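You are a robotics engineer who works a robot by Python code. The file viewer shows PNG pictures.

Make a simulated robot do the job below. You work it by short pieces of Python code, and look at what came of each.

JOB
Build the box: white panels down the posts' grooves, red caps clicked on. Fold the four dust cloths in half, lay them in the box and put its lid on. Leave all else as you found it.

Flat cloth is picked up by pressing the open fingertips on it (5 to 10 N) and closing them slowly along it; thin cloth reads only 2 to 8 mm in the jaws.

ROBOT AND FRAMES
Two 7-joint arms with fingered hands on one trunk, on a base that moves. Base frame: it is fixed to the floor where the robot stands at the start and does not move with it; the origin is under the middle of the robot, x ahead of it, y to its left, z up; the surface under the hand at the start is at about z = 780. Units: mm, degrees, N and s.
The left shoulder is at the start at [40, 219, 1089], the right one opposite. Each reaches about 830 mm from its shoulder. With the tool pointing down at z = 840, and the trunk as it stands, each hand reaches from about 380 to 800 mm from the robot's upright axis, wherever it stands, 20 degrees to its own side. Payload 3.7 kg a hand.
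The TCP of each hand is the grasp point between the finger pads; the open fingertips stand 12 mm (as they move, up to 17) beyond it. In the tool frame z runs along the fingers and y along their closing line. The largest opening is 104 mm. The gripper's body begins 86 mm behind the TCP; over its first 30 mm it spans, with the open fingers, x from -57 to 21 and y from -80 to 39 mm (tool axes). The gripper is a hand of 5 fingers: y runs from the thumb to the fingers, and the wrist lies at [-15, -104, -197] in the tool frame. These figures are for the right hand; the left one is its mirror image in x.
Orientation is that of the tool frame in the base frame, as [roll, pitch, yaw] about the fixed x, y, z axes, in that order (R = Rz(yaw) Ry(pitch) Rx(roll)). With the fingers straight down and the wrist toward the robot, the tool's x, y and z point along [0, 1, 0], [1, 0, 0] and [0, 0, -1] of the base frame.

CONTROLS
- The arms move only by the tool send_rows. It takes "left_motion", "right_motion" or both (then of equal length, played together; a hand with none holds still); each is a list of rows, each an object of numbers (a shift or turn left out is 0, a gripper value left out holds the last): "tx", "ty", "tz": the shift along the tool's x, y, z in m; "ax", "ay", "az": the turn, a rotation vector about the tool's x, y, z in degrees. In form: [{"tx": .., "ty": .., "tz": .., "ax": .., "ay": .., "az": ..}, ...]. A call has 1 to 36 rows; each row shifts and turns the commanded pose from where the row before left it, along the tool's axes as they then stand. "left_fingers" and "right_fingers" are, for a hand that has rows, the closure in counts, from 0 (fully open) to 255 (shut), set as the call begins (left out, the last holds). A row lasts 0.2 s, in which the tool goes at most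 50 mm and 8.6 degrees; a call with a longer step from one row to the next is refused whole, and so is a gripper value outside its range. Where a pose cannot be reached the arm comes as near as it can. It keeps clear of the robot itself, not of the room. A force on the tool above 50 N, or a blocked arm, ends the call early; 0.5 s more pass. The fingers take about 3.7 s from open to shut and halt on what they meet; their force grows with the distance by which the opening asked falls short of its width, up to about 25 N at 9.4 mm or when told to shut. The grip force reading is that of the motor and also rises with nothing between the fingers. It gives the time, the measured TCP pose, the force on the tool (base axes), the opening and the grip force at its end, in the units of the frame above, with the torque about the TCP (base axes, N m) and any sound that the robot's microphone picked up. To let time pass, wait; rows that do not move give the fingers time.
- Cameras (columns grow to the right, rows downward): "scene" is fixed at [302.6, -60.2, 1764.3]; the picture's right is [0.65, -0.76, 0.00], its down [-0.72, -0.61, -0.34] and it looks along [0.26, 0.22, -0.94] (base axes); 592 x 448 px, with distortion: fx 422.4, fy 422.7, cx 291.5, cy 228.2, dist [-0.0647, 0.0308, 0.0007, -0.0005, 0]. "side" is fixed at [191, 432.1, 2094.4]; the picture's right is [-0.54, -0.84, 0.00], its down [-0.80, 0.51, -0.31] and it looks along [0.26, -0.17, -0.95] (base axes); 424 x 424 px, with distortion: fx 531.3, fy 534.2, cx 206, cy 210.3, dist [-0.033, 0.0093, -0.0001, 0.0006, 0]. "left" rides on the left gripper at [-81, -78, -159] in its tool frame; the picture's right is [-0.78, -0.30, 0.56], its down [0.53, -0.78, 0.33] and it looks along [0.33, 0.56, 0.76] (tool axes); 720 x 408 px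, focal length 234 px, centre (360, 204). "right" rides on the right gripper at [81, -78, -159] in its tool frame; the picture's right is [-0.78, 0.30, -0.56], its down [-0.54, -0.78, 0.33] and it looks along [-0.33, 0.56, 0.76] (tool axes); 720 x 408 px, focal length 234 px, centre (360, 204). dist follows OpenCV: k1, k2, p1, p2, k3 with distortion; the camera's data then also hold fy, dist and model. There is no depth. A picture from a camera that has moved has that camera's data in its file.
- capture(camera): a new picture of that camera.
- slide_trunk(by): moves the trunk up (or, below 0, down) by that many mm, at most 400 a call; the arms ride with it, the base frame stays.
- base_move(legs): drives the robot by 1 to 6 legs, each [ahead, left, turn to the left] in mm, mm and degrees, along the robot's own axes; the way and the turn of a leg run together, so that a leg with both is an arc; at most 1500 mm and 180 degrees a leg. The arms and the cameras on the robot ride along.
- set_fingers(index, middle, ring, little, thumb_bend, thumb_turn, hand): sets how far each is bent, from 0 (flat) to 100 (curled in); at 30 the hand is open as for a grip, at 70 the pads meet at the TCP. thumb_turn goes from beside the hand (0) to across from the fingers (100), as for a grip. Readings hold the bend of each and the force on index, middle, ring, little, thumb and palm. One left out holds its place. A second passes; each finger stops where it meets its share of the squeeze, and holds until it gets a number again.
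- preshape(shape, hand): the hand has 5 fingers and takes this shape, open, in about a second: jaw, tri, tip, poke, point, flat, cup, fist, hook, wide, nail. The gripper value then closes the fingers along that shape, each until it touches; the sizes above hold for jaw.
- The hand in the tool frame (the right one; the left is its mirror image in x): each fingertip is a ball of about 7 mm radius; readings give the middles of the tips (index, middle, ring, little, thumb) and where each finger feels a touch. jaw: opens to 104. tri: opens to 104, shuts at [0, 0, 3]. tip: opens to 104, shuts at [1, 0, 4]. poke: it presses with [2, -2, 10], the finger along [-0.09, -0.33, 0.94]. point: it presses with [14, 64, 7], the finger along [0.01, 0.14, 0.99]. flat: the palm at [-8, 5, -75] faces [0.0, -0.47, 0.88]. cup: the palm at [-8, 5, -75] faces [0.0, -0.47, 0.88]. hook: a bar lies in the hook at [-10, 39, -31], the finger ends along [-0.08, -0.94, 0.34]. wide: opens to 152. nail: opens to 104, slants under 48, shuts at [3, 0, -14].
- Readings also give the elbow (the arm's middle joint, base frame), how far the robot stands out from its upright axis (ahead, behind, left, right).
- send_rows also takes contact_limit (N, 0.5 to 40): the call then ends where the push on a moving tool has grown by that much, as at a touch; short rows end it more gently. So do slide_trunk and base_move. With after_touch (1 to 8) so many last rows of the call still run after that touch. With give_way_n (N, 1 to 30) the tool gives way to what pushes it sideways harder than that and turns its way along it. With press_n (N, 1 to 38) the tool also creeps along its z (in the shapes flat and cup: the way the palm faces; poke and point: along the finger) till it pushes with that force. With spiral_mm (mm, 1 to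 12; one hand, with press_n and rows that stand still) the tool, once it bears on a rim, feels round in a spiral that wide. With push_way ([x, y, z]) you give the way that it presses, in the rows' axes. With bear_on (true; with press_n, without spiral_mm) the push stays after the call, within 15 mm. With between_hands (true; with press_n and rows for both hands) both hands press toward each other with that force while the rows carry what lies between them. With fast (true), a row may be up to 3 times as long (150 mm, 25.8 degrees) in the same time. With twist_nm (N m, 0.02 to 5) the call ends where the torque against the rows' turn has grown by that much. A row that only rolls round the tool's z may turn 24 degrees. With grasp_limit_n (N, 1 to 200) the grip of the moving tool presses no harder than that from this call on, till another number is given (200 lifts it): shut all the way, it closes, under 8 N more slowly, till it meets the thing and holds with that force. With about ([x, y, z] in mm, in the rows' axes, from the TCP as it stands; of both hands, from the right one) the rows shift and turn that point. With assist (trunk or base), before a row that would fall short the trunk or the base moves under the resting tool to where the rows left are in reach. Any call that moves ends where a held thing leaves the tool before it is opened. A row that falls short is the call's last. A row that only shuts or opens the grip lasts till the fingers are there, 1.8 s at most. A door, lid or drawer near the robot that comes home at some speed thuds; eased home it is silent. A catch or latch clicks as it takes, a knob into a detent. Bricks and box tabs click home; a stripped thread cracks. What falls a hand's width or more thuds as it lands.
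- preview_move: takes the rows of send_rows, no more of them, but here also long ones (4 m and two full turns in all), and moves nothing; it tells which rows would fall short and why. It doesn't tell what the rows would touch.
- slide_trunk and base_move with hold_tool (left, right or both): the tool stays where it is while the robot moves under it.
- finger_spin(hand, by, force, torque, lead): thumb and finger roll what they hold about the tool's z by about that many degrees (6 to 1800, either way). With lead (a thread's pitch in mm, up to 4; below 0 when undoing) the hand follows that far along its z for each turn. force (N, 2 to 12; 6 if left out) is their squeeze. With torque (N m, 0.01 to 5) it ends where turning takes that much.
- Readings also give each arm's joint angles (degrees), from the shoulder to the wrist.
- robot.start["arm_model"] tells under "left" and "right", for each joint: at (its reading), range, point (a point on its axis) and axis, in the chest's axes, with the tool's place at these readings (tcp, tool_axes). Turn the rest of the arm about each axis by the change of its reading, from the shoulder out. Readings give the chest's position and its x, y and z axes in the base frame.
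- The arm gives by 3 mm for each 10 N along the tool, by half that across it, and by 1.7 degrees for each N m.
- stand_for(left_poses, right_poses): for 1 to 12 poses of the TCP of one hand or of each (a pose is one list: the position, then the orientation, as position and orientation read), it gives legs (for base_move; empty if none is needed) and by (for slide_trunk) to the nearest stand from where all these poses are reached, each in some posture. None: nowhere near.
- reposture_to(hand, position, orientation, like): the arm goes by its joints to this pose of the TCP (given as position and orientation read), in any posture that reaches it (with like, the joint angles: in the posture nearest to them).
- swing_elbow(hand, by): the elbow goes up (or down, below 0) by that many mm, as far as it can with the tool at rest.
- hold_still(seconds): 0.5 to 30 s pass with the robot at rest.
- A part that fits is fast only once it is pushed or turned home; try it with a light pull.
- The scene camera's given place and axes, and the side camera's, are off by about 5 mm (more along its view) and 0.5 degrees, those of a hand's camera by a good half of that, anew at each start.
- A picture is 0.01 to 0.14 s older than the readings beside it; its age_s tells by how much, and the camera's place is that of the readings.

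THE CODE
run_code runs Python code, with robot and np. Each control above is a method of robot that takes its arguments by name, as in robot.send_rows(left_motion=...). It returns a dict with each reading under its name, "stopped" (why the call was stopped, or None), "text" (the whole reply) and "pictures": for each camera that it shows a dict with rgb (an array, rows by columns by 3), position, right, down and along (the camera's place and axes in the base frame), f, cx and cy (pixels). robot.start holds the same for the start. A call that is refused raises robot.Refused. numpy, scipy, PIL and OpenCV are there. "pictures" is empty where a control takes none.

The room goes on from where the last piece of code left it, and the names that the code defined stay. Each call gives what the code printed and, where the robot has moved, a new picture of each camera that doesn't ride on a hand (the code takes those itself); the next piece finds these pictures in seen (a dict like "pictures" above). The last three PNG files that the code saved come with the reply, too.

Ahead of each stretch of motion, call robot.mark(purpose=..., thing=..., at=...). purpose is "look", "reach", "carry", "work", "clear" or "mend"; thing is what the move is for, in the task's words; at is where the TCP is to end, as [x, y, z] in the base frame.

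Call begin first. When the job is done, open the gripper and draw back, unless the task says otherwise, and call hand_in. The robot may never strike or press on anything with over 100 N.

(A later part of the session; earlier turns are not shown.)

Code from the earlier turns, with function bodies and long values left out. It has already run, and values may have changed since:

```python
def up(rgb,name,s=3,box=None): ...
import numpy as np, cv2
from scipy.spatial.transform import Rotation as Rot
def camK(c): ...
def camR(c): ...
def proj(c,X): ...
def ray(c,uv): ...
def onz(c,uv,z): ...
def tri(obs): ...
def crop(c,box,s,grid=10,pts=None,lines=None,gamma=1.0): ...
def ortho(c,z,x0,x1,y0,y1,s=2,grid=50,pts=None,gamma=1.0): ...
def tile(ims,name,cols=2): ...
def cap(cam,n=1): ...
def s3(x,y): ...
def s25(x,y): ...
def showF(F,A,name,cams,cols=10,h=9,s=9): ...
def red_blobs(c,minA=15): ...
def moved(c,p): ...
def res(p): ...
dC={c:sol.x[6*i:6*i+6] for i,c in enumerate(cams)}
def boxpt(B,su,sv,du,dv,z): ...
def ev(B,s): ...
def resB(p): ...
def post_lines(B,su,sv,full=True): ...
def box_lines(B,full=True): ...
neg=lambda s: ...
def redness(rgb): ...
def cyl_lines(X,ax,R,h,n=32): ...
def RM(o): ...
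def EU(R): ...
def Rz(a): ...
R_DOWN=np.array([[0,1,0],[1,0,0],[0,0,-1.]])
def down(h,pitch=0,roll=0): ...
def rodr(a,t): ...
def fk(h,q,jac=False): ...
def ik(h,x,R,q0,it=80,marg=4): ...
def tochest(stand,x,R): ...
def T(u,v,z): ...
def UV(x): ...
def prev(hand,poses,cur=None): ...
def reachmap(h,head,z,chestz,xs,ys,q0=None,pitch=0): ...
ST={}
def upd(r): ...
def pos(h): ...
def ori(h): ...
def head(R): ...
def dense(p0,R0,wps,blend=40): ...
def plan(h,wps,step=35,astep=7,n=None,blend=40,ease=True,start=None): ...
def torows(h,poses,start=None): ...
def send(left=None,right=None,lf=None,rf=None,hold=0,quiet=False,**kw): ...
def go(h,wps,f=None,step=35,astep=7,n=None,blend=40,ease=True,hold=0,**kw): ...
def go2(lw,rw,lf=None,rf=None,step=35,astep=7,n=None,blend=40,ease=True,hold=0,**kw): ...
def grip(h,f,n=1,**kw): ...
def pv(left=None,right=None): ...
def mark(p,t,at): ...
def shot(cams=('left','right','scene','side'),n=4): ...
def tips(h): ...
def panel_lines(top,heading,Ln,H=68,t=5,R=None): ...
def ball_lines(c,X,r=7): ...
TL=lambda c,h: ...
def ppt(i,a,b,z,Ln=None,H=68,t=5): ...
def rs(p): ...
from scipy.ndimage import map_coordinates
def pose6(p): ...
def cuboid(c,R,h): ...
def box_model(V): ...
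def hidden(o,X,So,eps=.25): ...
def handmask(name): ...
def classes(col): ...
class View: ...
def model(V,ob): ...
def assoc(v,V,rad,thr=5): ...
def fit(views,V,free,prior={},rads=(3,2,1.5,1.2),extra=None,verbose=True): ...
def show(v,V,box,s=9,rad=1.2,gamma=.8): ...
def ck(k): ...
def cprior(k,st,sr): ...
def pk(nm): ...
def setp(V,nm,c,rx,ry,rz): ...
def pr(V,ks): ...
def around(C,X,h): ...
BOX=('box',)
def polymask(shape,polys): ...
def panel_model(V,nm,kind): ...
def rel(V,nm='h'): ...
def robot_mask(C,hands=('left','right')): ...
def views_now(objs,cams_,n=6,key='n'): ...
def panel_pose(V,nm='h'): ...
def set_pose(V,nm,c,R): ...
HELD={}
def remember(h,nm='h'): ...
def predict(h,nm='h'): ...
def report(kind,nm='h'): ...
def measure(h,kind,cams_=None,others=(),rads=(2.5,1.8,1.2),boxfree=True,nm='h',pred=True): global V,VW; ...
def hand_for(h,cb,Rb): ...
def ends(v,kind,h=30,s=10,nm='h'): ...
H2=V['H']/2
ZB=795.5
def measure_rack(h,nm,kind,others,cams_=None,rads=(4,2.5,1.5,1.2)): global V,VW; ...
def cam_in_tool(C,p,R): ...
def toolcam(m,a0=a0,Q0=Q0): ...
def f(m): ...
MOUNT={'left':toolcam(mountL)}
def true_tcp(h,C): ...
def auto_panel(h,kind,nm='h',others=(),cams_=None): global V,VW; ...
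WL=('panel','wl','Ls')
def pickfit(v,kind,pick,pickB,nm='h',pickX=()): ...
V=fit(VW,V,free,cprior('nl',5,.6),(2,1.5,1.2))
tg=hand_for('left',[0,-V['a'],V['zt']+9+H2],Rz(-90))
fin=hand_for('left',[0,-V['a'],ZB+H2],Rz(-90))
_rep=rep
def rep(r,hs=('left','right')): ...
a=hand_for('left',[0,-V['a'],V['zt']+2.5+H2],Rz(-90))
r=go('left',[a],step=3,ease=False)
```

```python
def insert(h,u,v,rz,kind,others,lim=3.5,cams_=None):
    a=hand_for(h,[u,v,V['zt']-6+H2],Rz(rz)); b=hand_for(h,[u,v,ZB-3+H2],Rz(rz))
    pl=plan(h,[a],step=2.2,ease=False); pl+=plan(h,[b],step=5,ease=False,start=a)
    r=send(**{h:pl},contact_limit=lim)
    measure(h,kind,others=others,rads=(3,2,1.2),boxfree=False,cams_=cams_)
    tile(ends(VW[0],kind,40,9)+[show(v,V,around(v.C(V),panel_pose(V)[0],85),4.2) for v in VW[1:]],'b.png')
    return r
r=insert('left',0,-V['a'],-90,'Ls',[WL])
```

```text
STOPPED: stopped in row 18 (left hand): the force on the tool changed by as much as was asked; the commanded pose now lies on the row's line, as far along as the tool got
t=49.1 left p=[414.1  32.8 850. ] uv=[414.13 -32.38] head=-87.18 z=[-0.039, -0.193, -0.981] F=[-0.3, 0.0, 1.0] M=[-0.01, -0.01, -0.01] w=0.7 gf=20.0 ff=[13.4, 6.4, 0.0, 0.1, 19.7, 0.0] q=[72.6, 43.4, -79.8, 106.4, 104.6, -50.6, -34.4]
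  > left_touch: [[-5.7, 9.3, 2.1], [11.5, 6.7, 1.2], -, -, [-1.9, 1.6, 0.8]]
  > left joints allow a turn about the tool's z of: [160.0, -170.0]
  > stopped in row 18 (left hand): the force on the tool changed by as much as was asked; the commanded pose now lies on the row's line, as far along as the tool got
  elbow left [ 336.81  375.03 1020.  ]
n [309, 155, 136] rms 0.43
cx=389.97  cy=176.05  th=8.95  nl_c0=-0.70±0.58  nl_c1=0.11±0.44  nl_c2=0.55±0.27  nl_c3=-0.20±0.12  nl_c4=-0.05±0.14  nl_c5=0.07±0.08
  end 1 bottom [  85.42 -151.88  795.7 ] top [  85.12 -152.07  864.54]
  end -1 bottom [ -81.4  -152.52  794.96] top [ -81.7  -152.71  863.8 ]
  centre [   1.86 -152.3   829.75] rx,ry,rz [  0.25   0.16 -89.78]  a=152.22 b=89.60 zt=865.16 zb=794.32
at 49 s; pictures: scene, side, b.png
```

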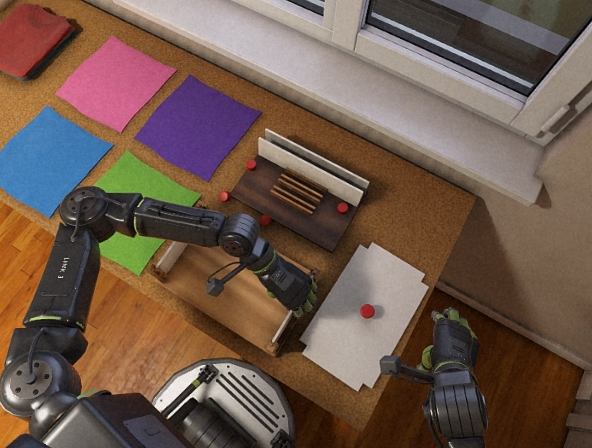

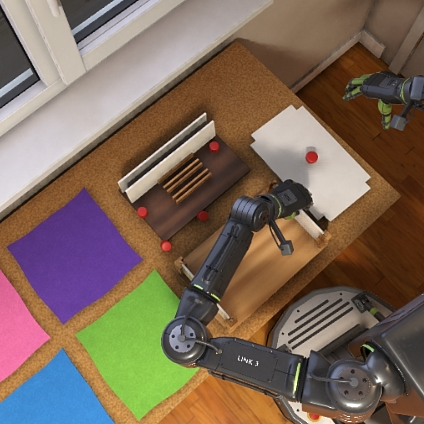

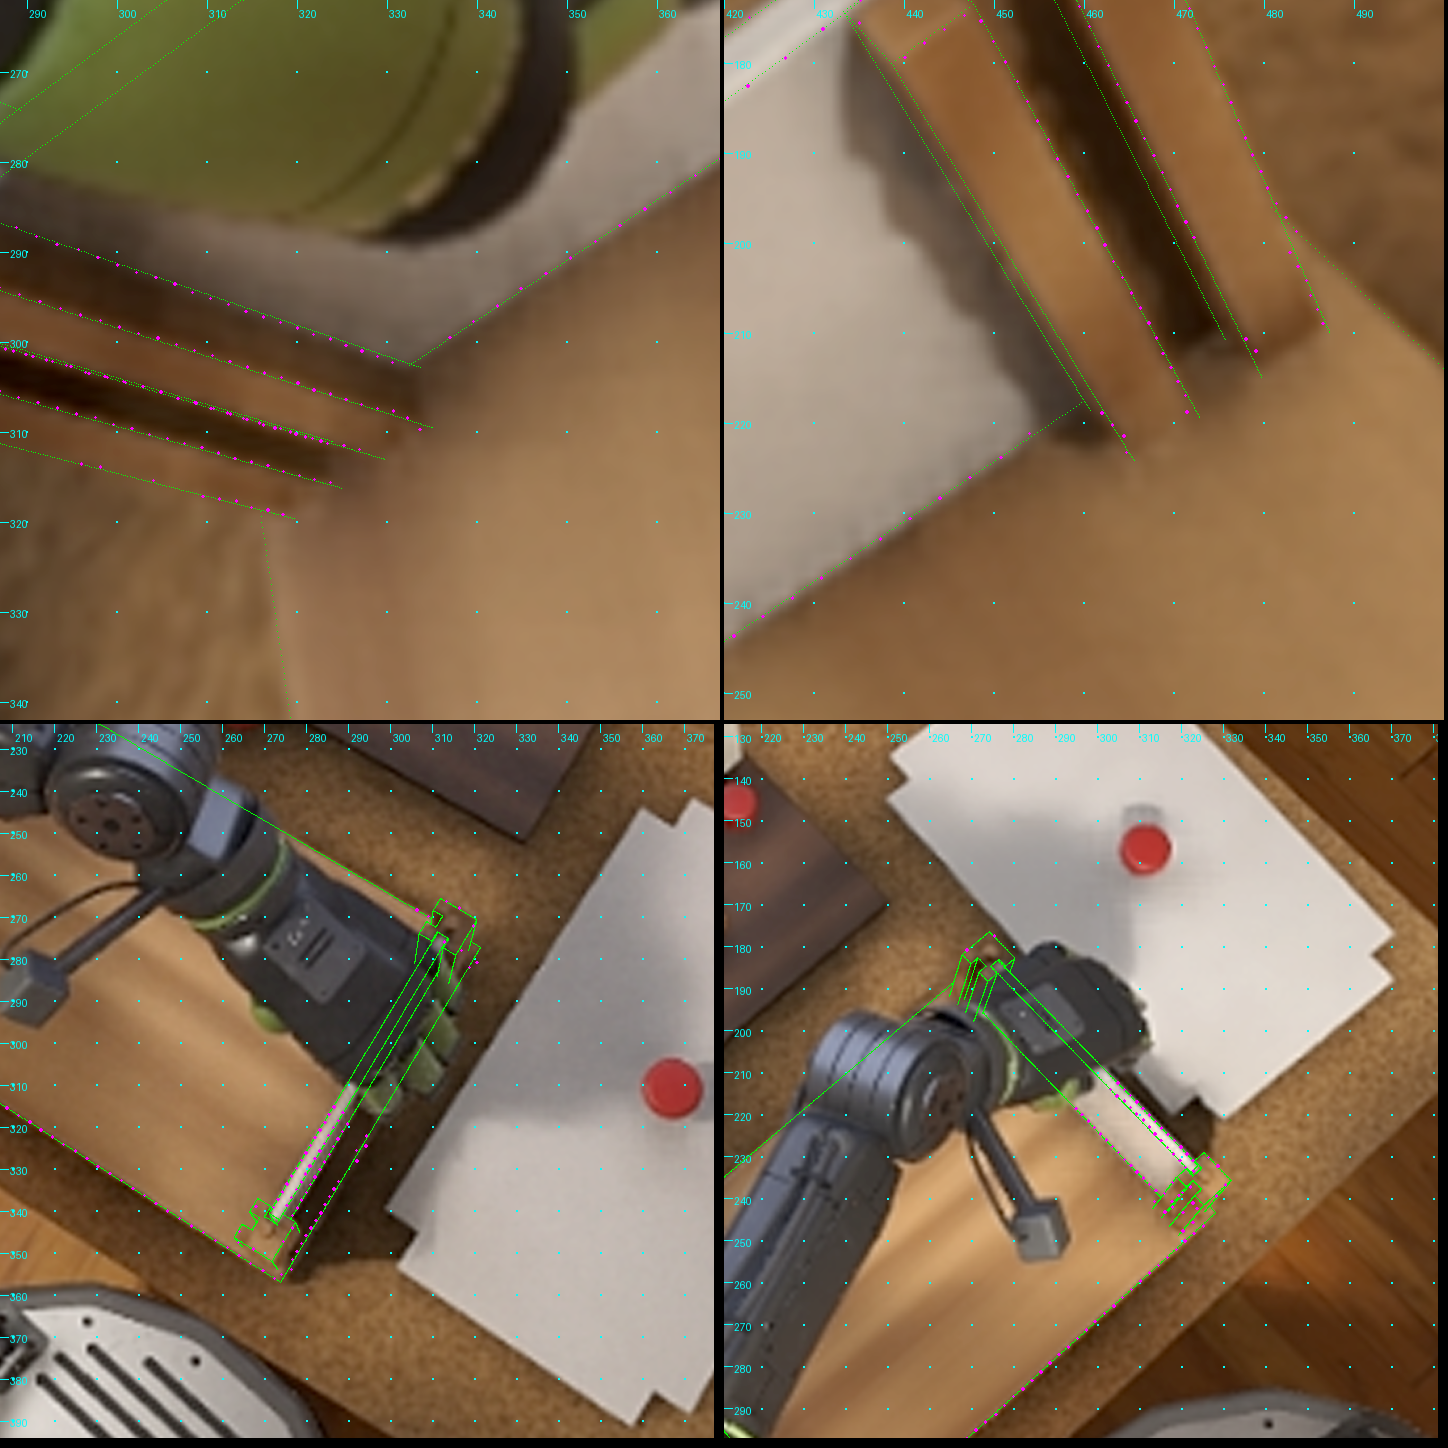

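```python
set_pose(V,'wr',Rz(V['th'])@np.array([0,-V['a'],ZB+H2])+[V['cx'],V['cy'],0],Rz(V['th']-90)); WR=('panel','wr','Ls')
p=pos('left')
mark('clear','second short white panel',p+[0,0,55])
r=upd(robot.preshape(shape='tri',hand='left')); rep(r,('left',)); print(ST['left_fingertips'],ST['left_bend'])
```

```text
t=50.0 left p=[413.8  33.  849.9] uv=[413.87 -32.14] head=-87.06 z=[-0.04, -0.191, -0.981] F=[0.3, -0.3, -0.1] M=[0.02, 0.03, -0.03] w=97.7 gf=0.1 ff=[0.0, 0.0, 0.0, 0.0, 0.1, 0.0] q=[72.6, 43.4, -79.9, 106.5, 104.5, -50.6, -34.2]
  elbow left [ 336.81  375.03 1020.  ]
[[-8.5, 57.9, 3.1], [8.3, 55.8, 4.7], [25.4, -7.5, -52.9], [35.5, -9.8, -57.6], [0.0, -55.2, 2.5]] [31.0, 32.0, 93.0, 94.0, 34.0, 98.0]
at 50 s; pictures: scene, side
```

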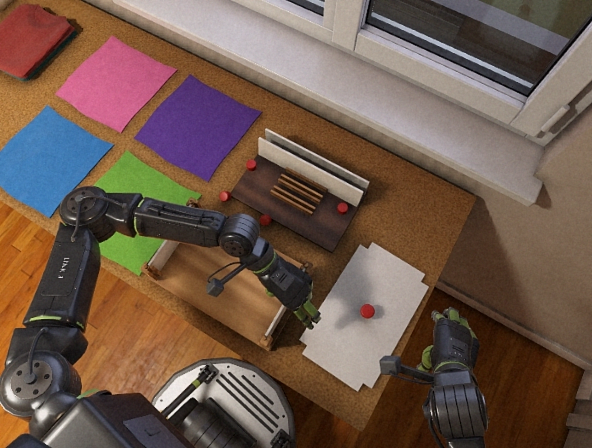

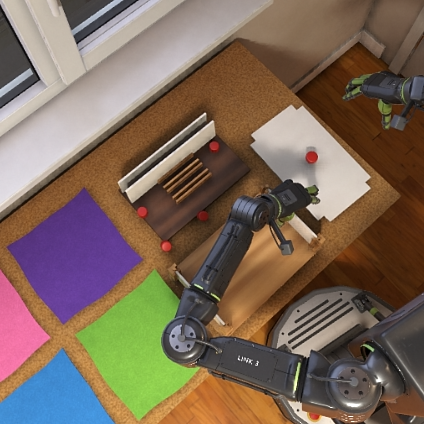

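```python
WALL={'wl':(0,1,-90,'Ls'),'wr':(0,-1,-90,'Ls'),'wf':(1,0,0,'Ll'),'wn':(-1,0,0,'Ll')}
_pm2=panel_model
def panel_model(V,nm,kind):
    if nm in WALL:
        su,sv,rz,_=WALL[nm];Rb=Rz(V['th']);c=Rb@np.array([su*V['b'],sv*V['a'],ZB+V['H']/2+V.get(nm+'_dz',0)])+[V['cx'],V['cy'],0]
        return cuboid(c,Rz(V['th']+rz),[V['t']/2,V[kind]/2,V['H']/2])
    return _pm2(V,nm,kind)
def edge_score(v,W,mag):
    C=v.C(W);M=[model(W,o) for o in v.objs];So=sum([m[1] for m in M],[]);E=np.concatenate([m[0] for m in M]);Ln=np.linalg.norm(E[:,1]-E[:,0],axis=1);E=E[Ln>20]
    f=np.linspace(.05,.95,12);X=(E[:,0,None]+f[None,:,None]*(E[:,1]-E[:,0])[:,None]).reshape(-1,3);w=np.sqrt(Ln[Ln>20]).repeat(12)
    p=proj(C,X);Hh,Ww=mag.shape;ok=(p[:,0]>1)&(p[:,0]<Ww-2)&(p[:,1]>1)&(p[:,1]<Hh-2)&~hidden(C['position'],X,So)
    ok[ok]=v.mask[p[ok,1].astype(int),p[ok,0].astype(int)]==0
    return (map_coordinates(mag,[p[ok,1],p[ok,0]],order=1)*w[ok]).sum()/max(w[ok].sum(),1)
def gmag(v,s=.8,top=150):
    g=cv2.GaussianBlur(v.img,(0,0),.7);gx=cv2.Sobel(g,cv2.CV_32F,1,0);gy=cv2.Sobel(g,cv2.CV_32F,0,1)
    return cv2.GaussianBlur(np.minimum(np.sqrt((gx**2+gy**2).sum(2)),top),(0,0),s)
from scipy.optimize import differential_evolution
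def find_box(objs,rng=25,ang=5):
    global V,VW
    VW=views_now([BOX]+objs,('scene','side')); mags=[gmag(v) for v in VW]
    if rng:
        def sc(x):
            W=dict(V);W['cx']+=x[0];W['cy']+=x[1];W['th']+=x[2]; return -sum(edge_score(v,W,m) for v,m in zip(VW,mags))
        s=differential_evolution(sc,[(-rng,rng),(-rng,rng),(-ang,ang)],seed=0,maxiter=25,popsize=10,polish=False); print(s.x,s.fun)
        V['cx']+=s.x[0];V['cy']+=s.x[1];V['th']+=s.x[2]
    V=fit(VW,V,['cx','cy','th'],{},(2,1.2)); pr(V,['cx','cy','th']); print(UV([V['cx'],V['cy'],0]))
find_box([WL,WR])
tile([show(v,V,around(v.C(V),[V['cx'],V['cy'],830],105),4.3) for v in VW],'a.png')
I=shot(('left',)); up(I['left']['rgb'],'left.png',2)
```

```text
[-2.22 19.52  1.68] -225.77546609676912
n [143, 141] rms 0.54
cx=387.31±0.11  cy=195.96±0.10  th=10.34±0.05
[413.2  132.96   0.  ]
at 50 s; pictures: a.png, left.png
```

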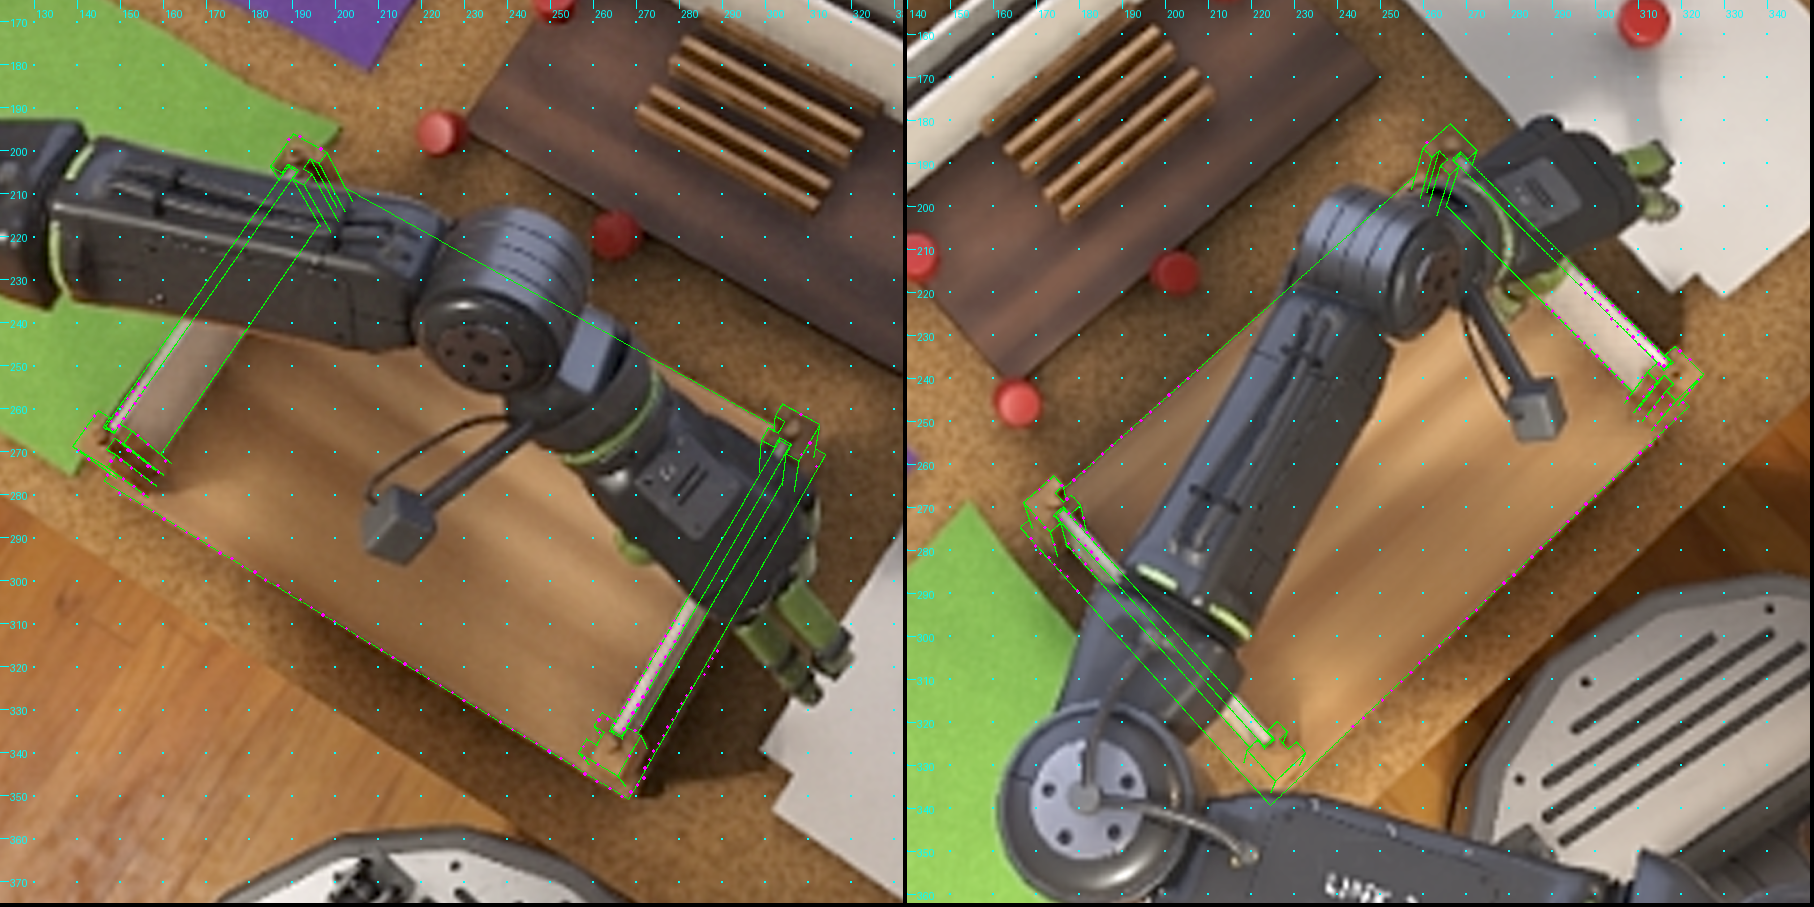

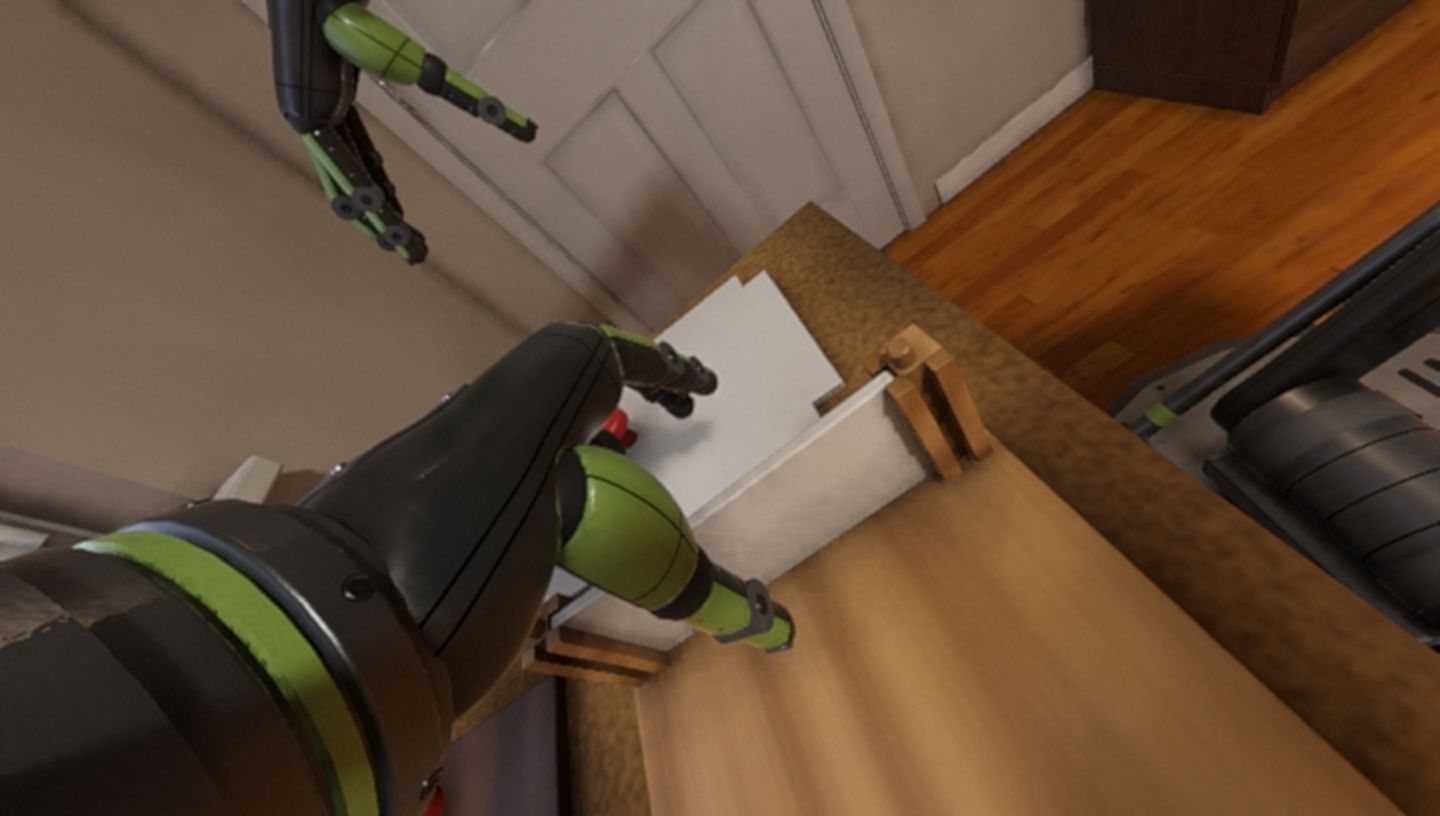

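```python
p=pos('left'); offL=T(2.6,-4.3,1.5)
hov=T(717.5,104,882)-offL
lw=[(p+[0,0,70],None),(hov+[-25,-8,28],down(9.46)),(hov,None)]
lp=plan('left',lw,step=35,astep=7,blend=[25,15]); pv(lp)
mark('reach','first long white panel',T(724,104,846))
r=send(lp,lf=155); print(ST['left_fingertips'],ST['left_bend'])
set_pose(V,'p3',T(728.5,105,821.4),Rz(9.46)@Rot.from_euler('y',5,degrees=True).as_matrix())
def cam_guess(h,off):
    raw=moved(cap(h),dC[h]); tc=MOUNT[h]; R=ori(h); pt=pos(h)+off+R@tc['position']; Rt=camR(tc)@R.T; R0=camR(raw)
    V.update(zip(ck('n'+h[0]),map(float,np.r_[R0@(pt-raw['position']),np.degrees(Rot.from_matrix(R0@Rt.T).as_rotvec())])))
def gprior(k,st=3,sr=.4): return {n:(V[n],st if i<3 else sr) for i,n in enumerate(ck(k))}
cam_guess('left',offL)
VW=views_now([BOX,('panel','p3','Ll'),('panel','r4','Ll'),WL,WR],('left','scene','side'))
pri=gprior('nl'); pri.update({'p3rx':(0,.1),'p3z':(821.4,.3),'p3rz':(9.46,.7),'p3ry':(5,2)})
V=fit(VW,V,pk('p3')+ck('nl'),pri,(3,2,1.2)); pr(V,pk('p3'))
c,R=panel_pose(V,'p3'); print('top',UV(c+R@[0,0,H2]),'true tcp',UV(true_tcp('left',VW[0].C(V))[0]),'told',UV(pos('left')))
show(VW[0],V,(250,60,560,340),4.5).save('a.png')
```

```text
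every row is in reach
t=54.5 left p=[689.3 218.  882. ] uv=[714.92 107.49] head=9.40 z=[0.004, -0.001, -1.0] F=[0.1, 0.1, 0.0] M=[-0.01, 0.02, 0.0] w=40.3 gf=0.1 ff=[0.0, 0.0, 0.0, 0.1, 0.0, 0.1] q=[88.1, 30.0, -87.8, 63.2, 60.9, -63.7, 49.0]
  > left joints allow a turn about the tool's z of: [60.0, -60.0]
  elbow left [ 377.43  304.81 1079.9 ]
[[-9.2, 26.8, 3.6], [8.2, 26.8, 4.3], [24.6, -7.5, -54.7], [37.4, -7.5, -62.4], [-0.2, -27.9, 3.7]] [54.0, 55.0, 95.0, 96.0, 55.0, 100.0]
n [142, 390, 259] rms 0.36
p3x=702.18±0.18  p3y=217.97±0.15  p3z=821.31±0.27  p3rx=0.03±0.09  p3ry=7.16±0.21  p3rz=9.49±0.07
top [731.92 105.46 855.46] true tcp [716.72 103.42 883.31] told [714.92 107.49 882.  ]
at 54 s; pictures: scene, side, a.png
```

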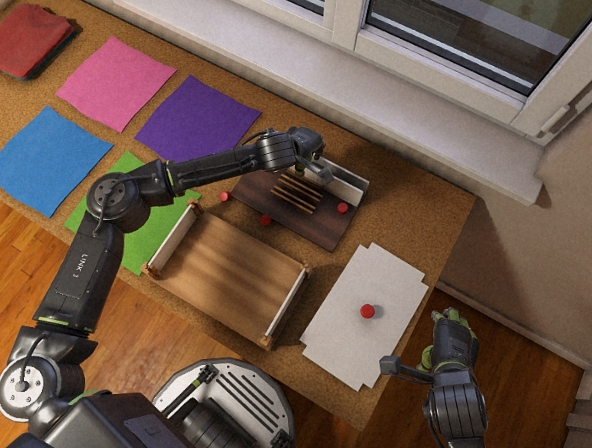

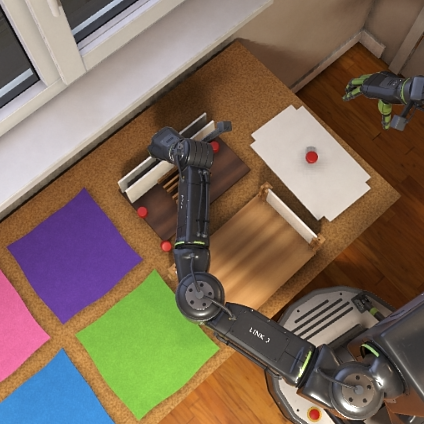

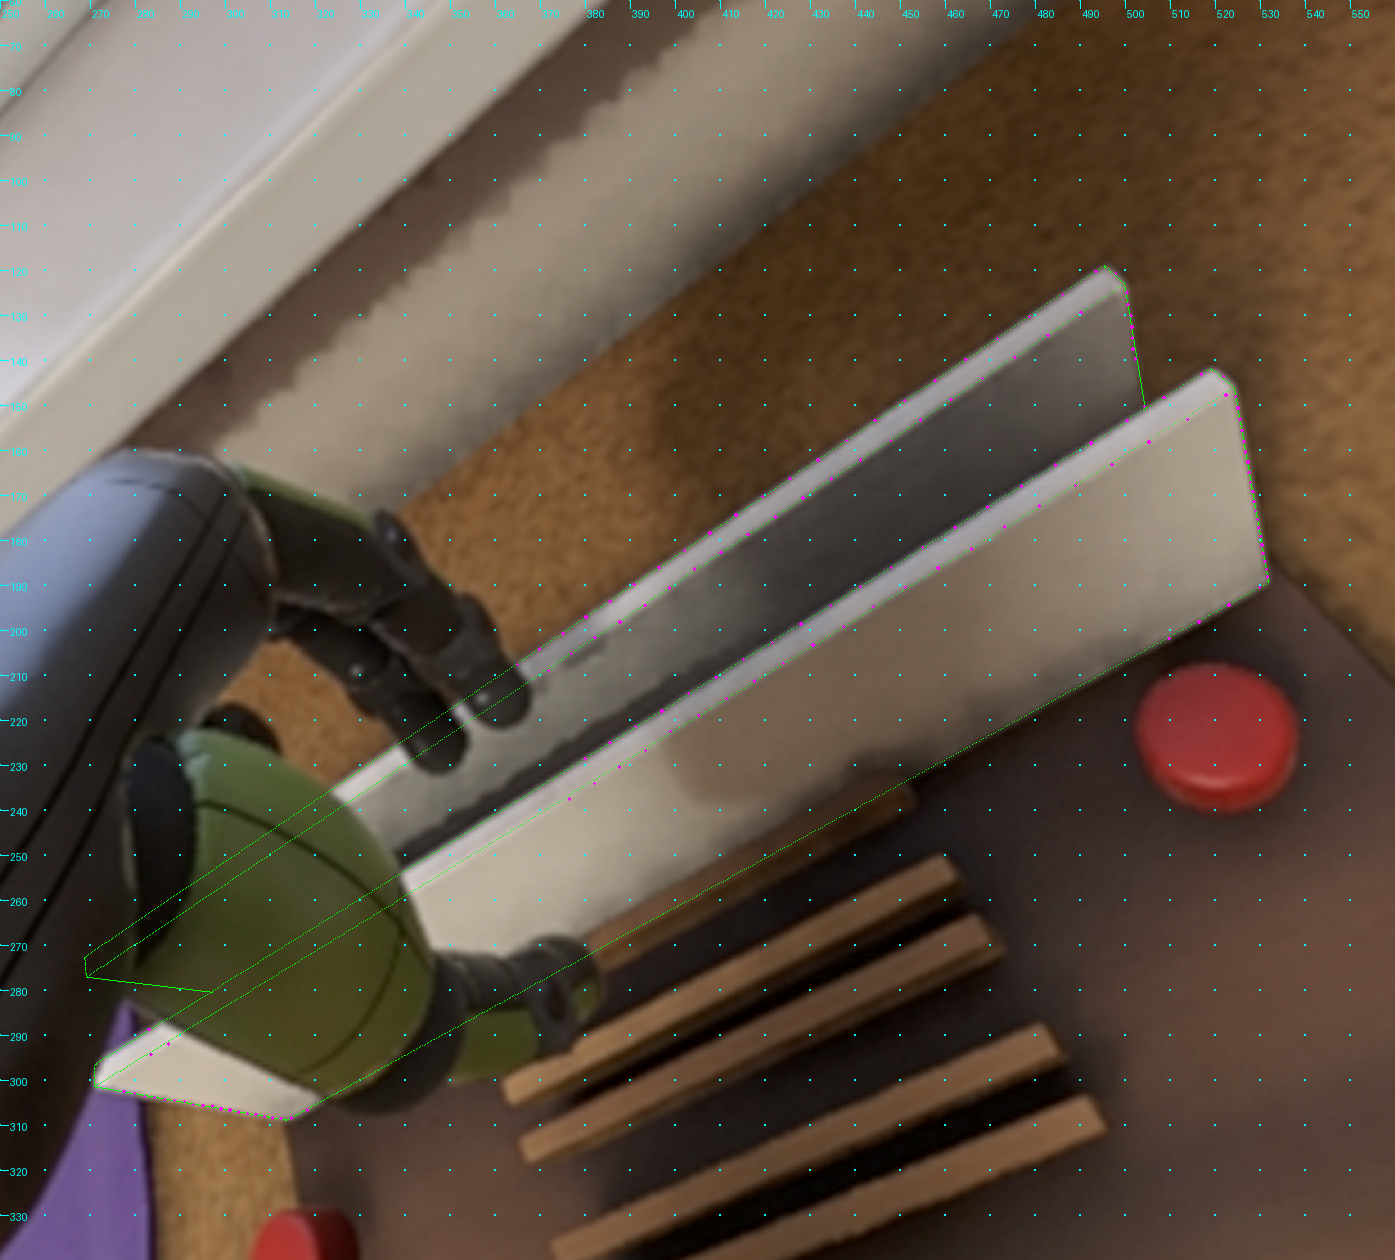

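```python
offL=T(1.8,-4.1,1.3); vv=105.3
w=[(T(717.5,vv,859.3)-offL,down(9.46)),(T(708.5,vv,857.6)-offL,None),(T(706,vv,853.5)-offL,None),(T(706.5,vv,845.5)-offL,None)]
r=go('left',w,step=4,blend=2,ease=False,contact_limit=3)
if not r['stopped']:
    r=go('left',[(T(724,vv,845.5)-offL,down(9.46))],n=6,ease=False,f=255,hold=3)
print(ST['left_fingertips'],ST['left_bend'])
I=shot(('left',)); crop(I['left'],(250,60,560,340),4.5,gamma=.8).save('a.png')
```

```text
t=57.6 left p=[679.5 218.  844.2] uv=[705.24 109.02] head=9.30 z=[0.004, -0.001, -1.0] F=[-0.3, 0.1, 0.0] M=[-0.02, -0.04, 0.01] w=40.3 gf=0.0 ff=[0.0, 0.0, 0.0, 0.0, 0.1, 0.1] q=[85.8, 31.6, -90.8, 66.6, 58.8, -60.5, 53.3]
  > left joints allow a turn about the tool's z of: [70.0, -60.0]
  elbow left [ 373.64  313.51 1065.1 ]
t=59.9 left p=[695.6 220.4 844.6] uv=[721.51 108.87] head=9.80 z=[-0.003, 0.007, -1.0] F=[0.5, -0.1, 0.1] M=[0.03, -0.02, -0.02] w=2.0 gf=25.0 ff=[10.7, 10.8, 0.0, 0.0, 20.9, 0.0] q=[85.7, 28.2, -90.0, 59.4, 60.3, -59.9, 49.4]
  > left_mean force: [0.13, 0.01, 0.16]
  > left_touch: [[-9.5, 1.5, 3.6], [12.5, 2.7, 3.1], -, -, [-0.4, -4.7, 3.3]]
  > right_mean force: [-0.16, 0.03, -0.17]
  > left joints allow a turn about the tool's z of: [60.0, -50.0]
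  elbow left [ 378.77  295.38 1064.  ]
[[-10.6, 5.9, 3.9], [11.9, 5.7, 3.0], [24.7, -7.2, -58.7], [36.0, -7.8, -63.9], [0.3, -8.9, 3.3]] [70.0, 70.0, 97.0, 97.0, 69.0, 100.0]
at 60 s; pictures: scene, side, a.png
```

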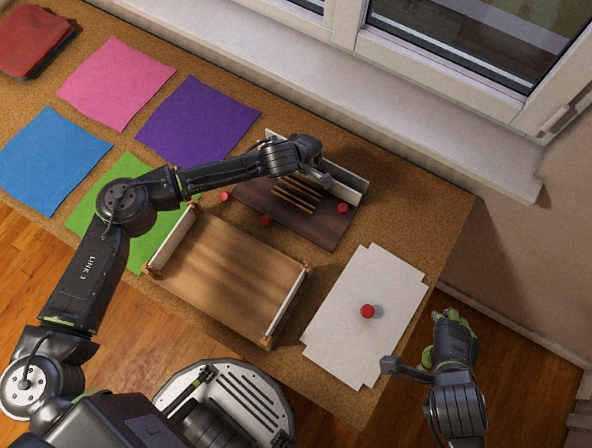

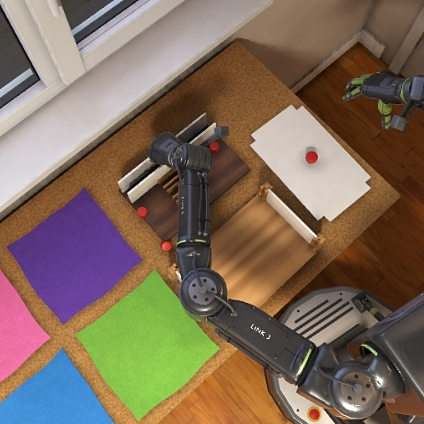

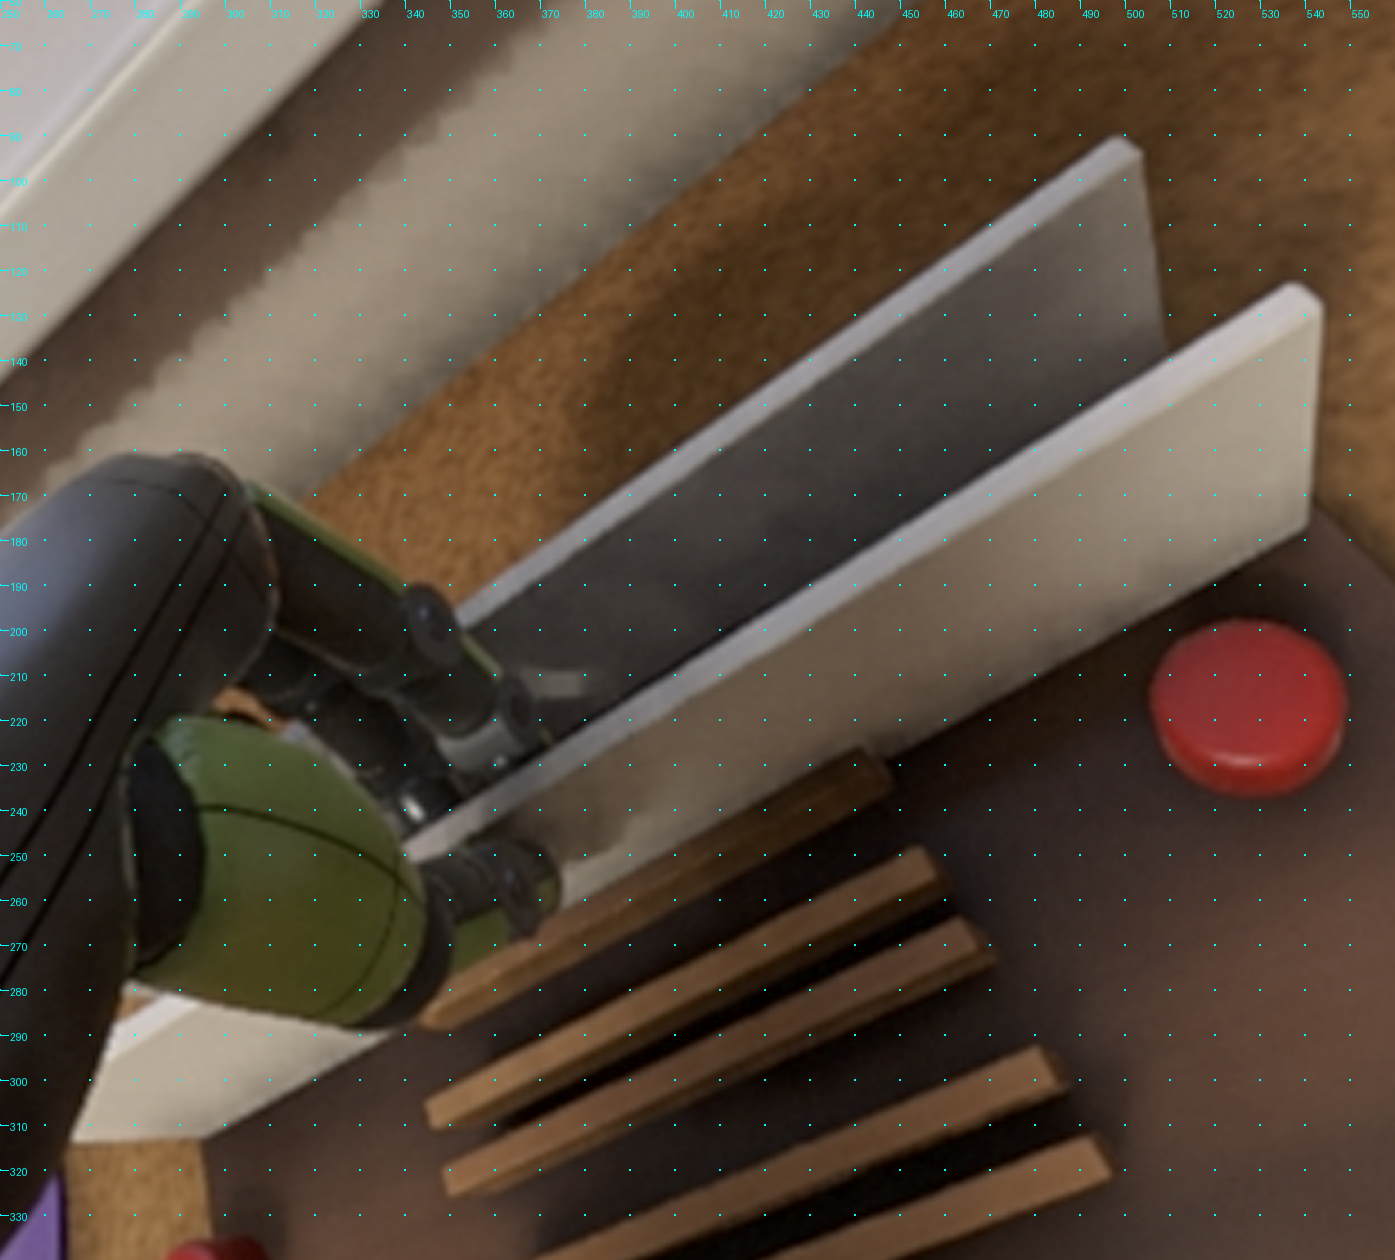

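```python
HELD0={'left':(np.array([0,-1,24.]),R_DOWN.T)}; HELD['left']=HELD0['left']
p=pos('left'); tg=hand_for('left',[V['b'],0,884+H2],Rz(0)); tg=(tg[0]-T(1.5,-3,1),tg[1])
pl=plan('left',[(p+[0,0,22],None)],step=6,ease=False)
pl+=plan('left',[(np.r_[p[:2]-[4,0],950],None),(tg[0]+[0,0,8],tg[1]),tg],step=26,blend=[20,8],start=pl[-1])
pv(pl)
mark('carry','first long white panel',tg[0]-[0,0,88])
r=send(pl)
def auto_panel(h,kind,off,nm='h',others=(),cams_=None,rng=(6,3,4)):
    global V,VW
    cam_guess(h,off); a,Q=HELD0[h]; set_pose(V,nm,pos(h)+off+ori(h)@a,ori(h)@Q)
    VW=views_now([BOX,('panel',nm,kind)]+list(others),cams_ or (h,'scene','side'))
    v=VW[0]; key=v.camkey; pri=gprior(key); pt,Rt=true_tcp(h,v.C(V))
    mags=[gmag(w,1.0,200)*cv2.dilate(classes(w.img)[0].astype(np.float32),np.ones((3,3))) for w in VW]
    vp=[View(w.key,w.cam,[('panel',nm,kind)],w.mask,w.camkey) for w in VW]
    def put(x):
        D=Rot.from_rotvec(np.radians(x[3:])).as_matrix(); pv_=np.array([0,a[1],3.]); W=dict(V)
        set_pose(W,nm,pt+Rt@(pv_+D@(a-pv_)+x[:3]),Rt@D@Q); return W
    s=differential_evolution(lambda x:-edge_score(vp[0],put(x),mags[0]),[(-3,3),(-2,2),(-3,3)]+[(-r,r) for r in rng],seed=1,maxiter=40,popsize=10,tol=1e-3,polish=False)
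    print('search',s.x,s.fun); V=put(s.x)
    V=fit(VW[:1],V,pk(nm),{k:(V[k],2) for k in pk(nm)},(2.5,1.5),verbose=False) if False else V
    free=pk(nm)+ck(key)
    V=fit(VW,V,free,pri,(3,2.2,1.6,1.2)); remember(h,nm); pr(V,free); report(kind,nm); print('true-told',UV(true_tcp(h,v.C(V))[0]-pos(h)))
auto_panel('left','Ll',T(1.5,-3,1),others=[WL,WR])
up(VW[0].cam['rgb'],'left.png',2); tile(ends(VW[0],'Ll',40,9)+[show(v,V,around(v.C(V),panel_pose(V)[0],85),4.2) for v in VW[1:]],'a.png')
```

```text
every row is in reach
t=64.0 left p=[474.6 216.4 941.1] uv=[502.61 139.49] head=9.90 z=[-0.0, 0.002, -1.0] F=[-0.2, -0.3, -1.2] M=[0.04, -0.07, 0.04] w=0.3 gf=25.2 ff=[12.5, 12.3, 0.1, 0.0, 24.9, 0.2] q=[96.8, 56.3, -87.6, 122.1, 61.5, -85.6, 76.0]
  > left_touch: [[-8.9, 2.5, 3.0], [10.0, 0.4, 4.7], -, -, [-0.1, -4.2, 2.6]]
  > left joints allow a turn about the tool's z of: [220.0, -130.0]
  elbow left [ 302.01  430.15 1113.1 ]
search [-1.51  1.87  2.81  2.    1.97 -3.42] -140.0372091711449
n [398, 283, 217] rms 0.49
hx=473.85±0.25  hy=214.03±0.28  hz=917.54±0.61  hrx=1.47±0.20  hry=1.97±0.11  hrz=12.80±0.10  nl_c0=0.60±0.37  nl_c1=-0.12±0.41  nl_c2=-0.84±0.23  nl_c3=-0.23±0.07  nl_c4=0.16±0.06  nl_c5=0.17±0.05
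  end 1 bottom [ 80.99 149.2  886.91] top [ 83.43 147.54 955.68]
  end -1 bottom [  93.32 -143.03  879.41] top [  95.76 -144.69  948.18]
  centre [ 88.38   2.25 917.54] rx,ry,rz [1.47 1.97 2.47]  a=152.22 b=89.60 zt=865.16 zb=794.32
true-told [-0.04 -2.9   1.11]
at 64 s; pictures: scene, side, left.png, a.png
```

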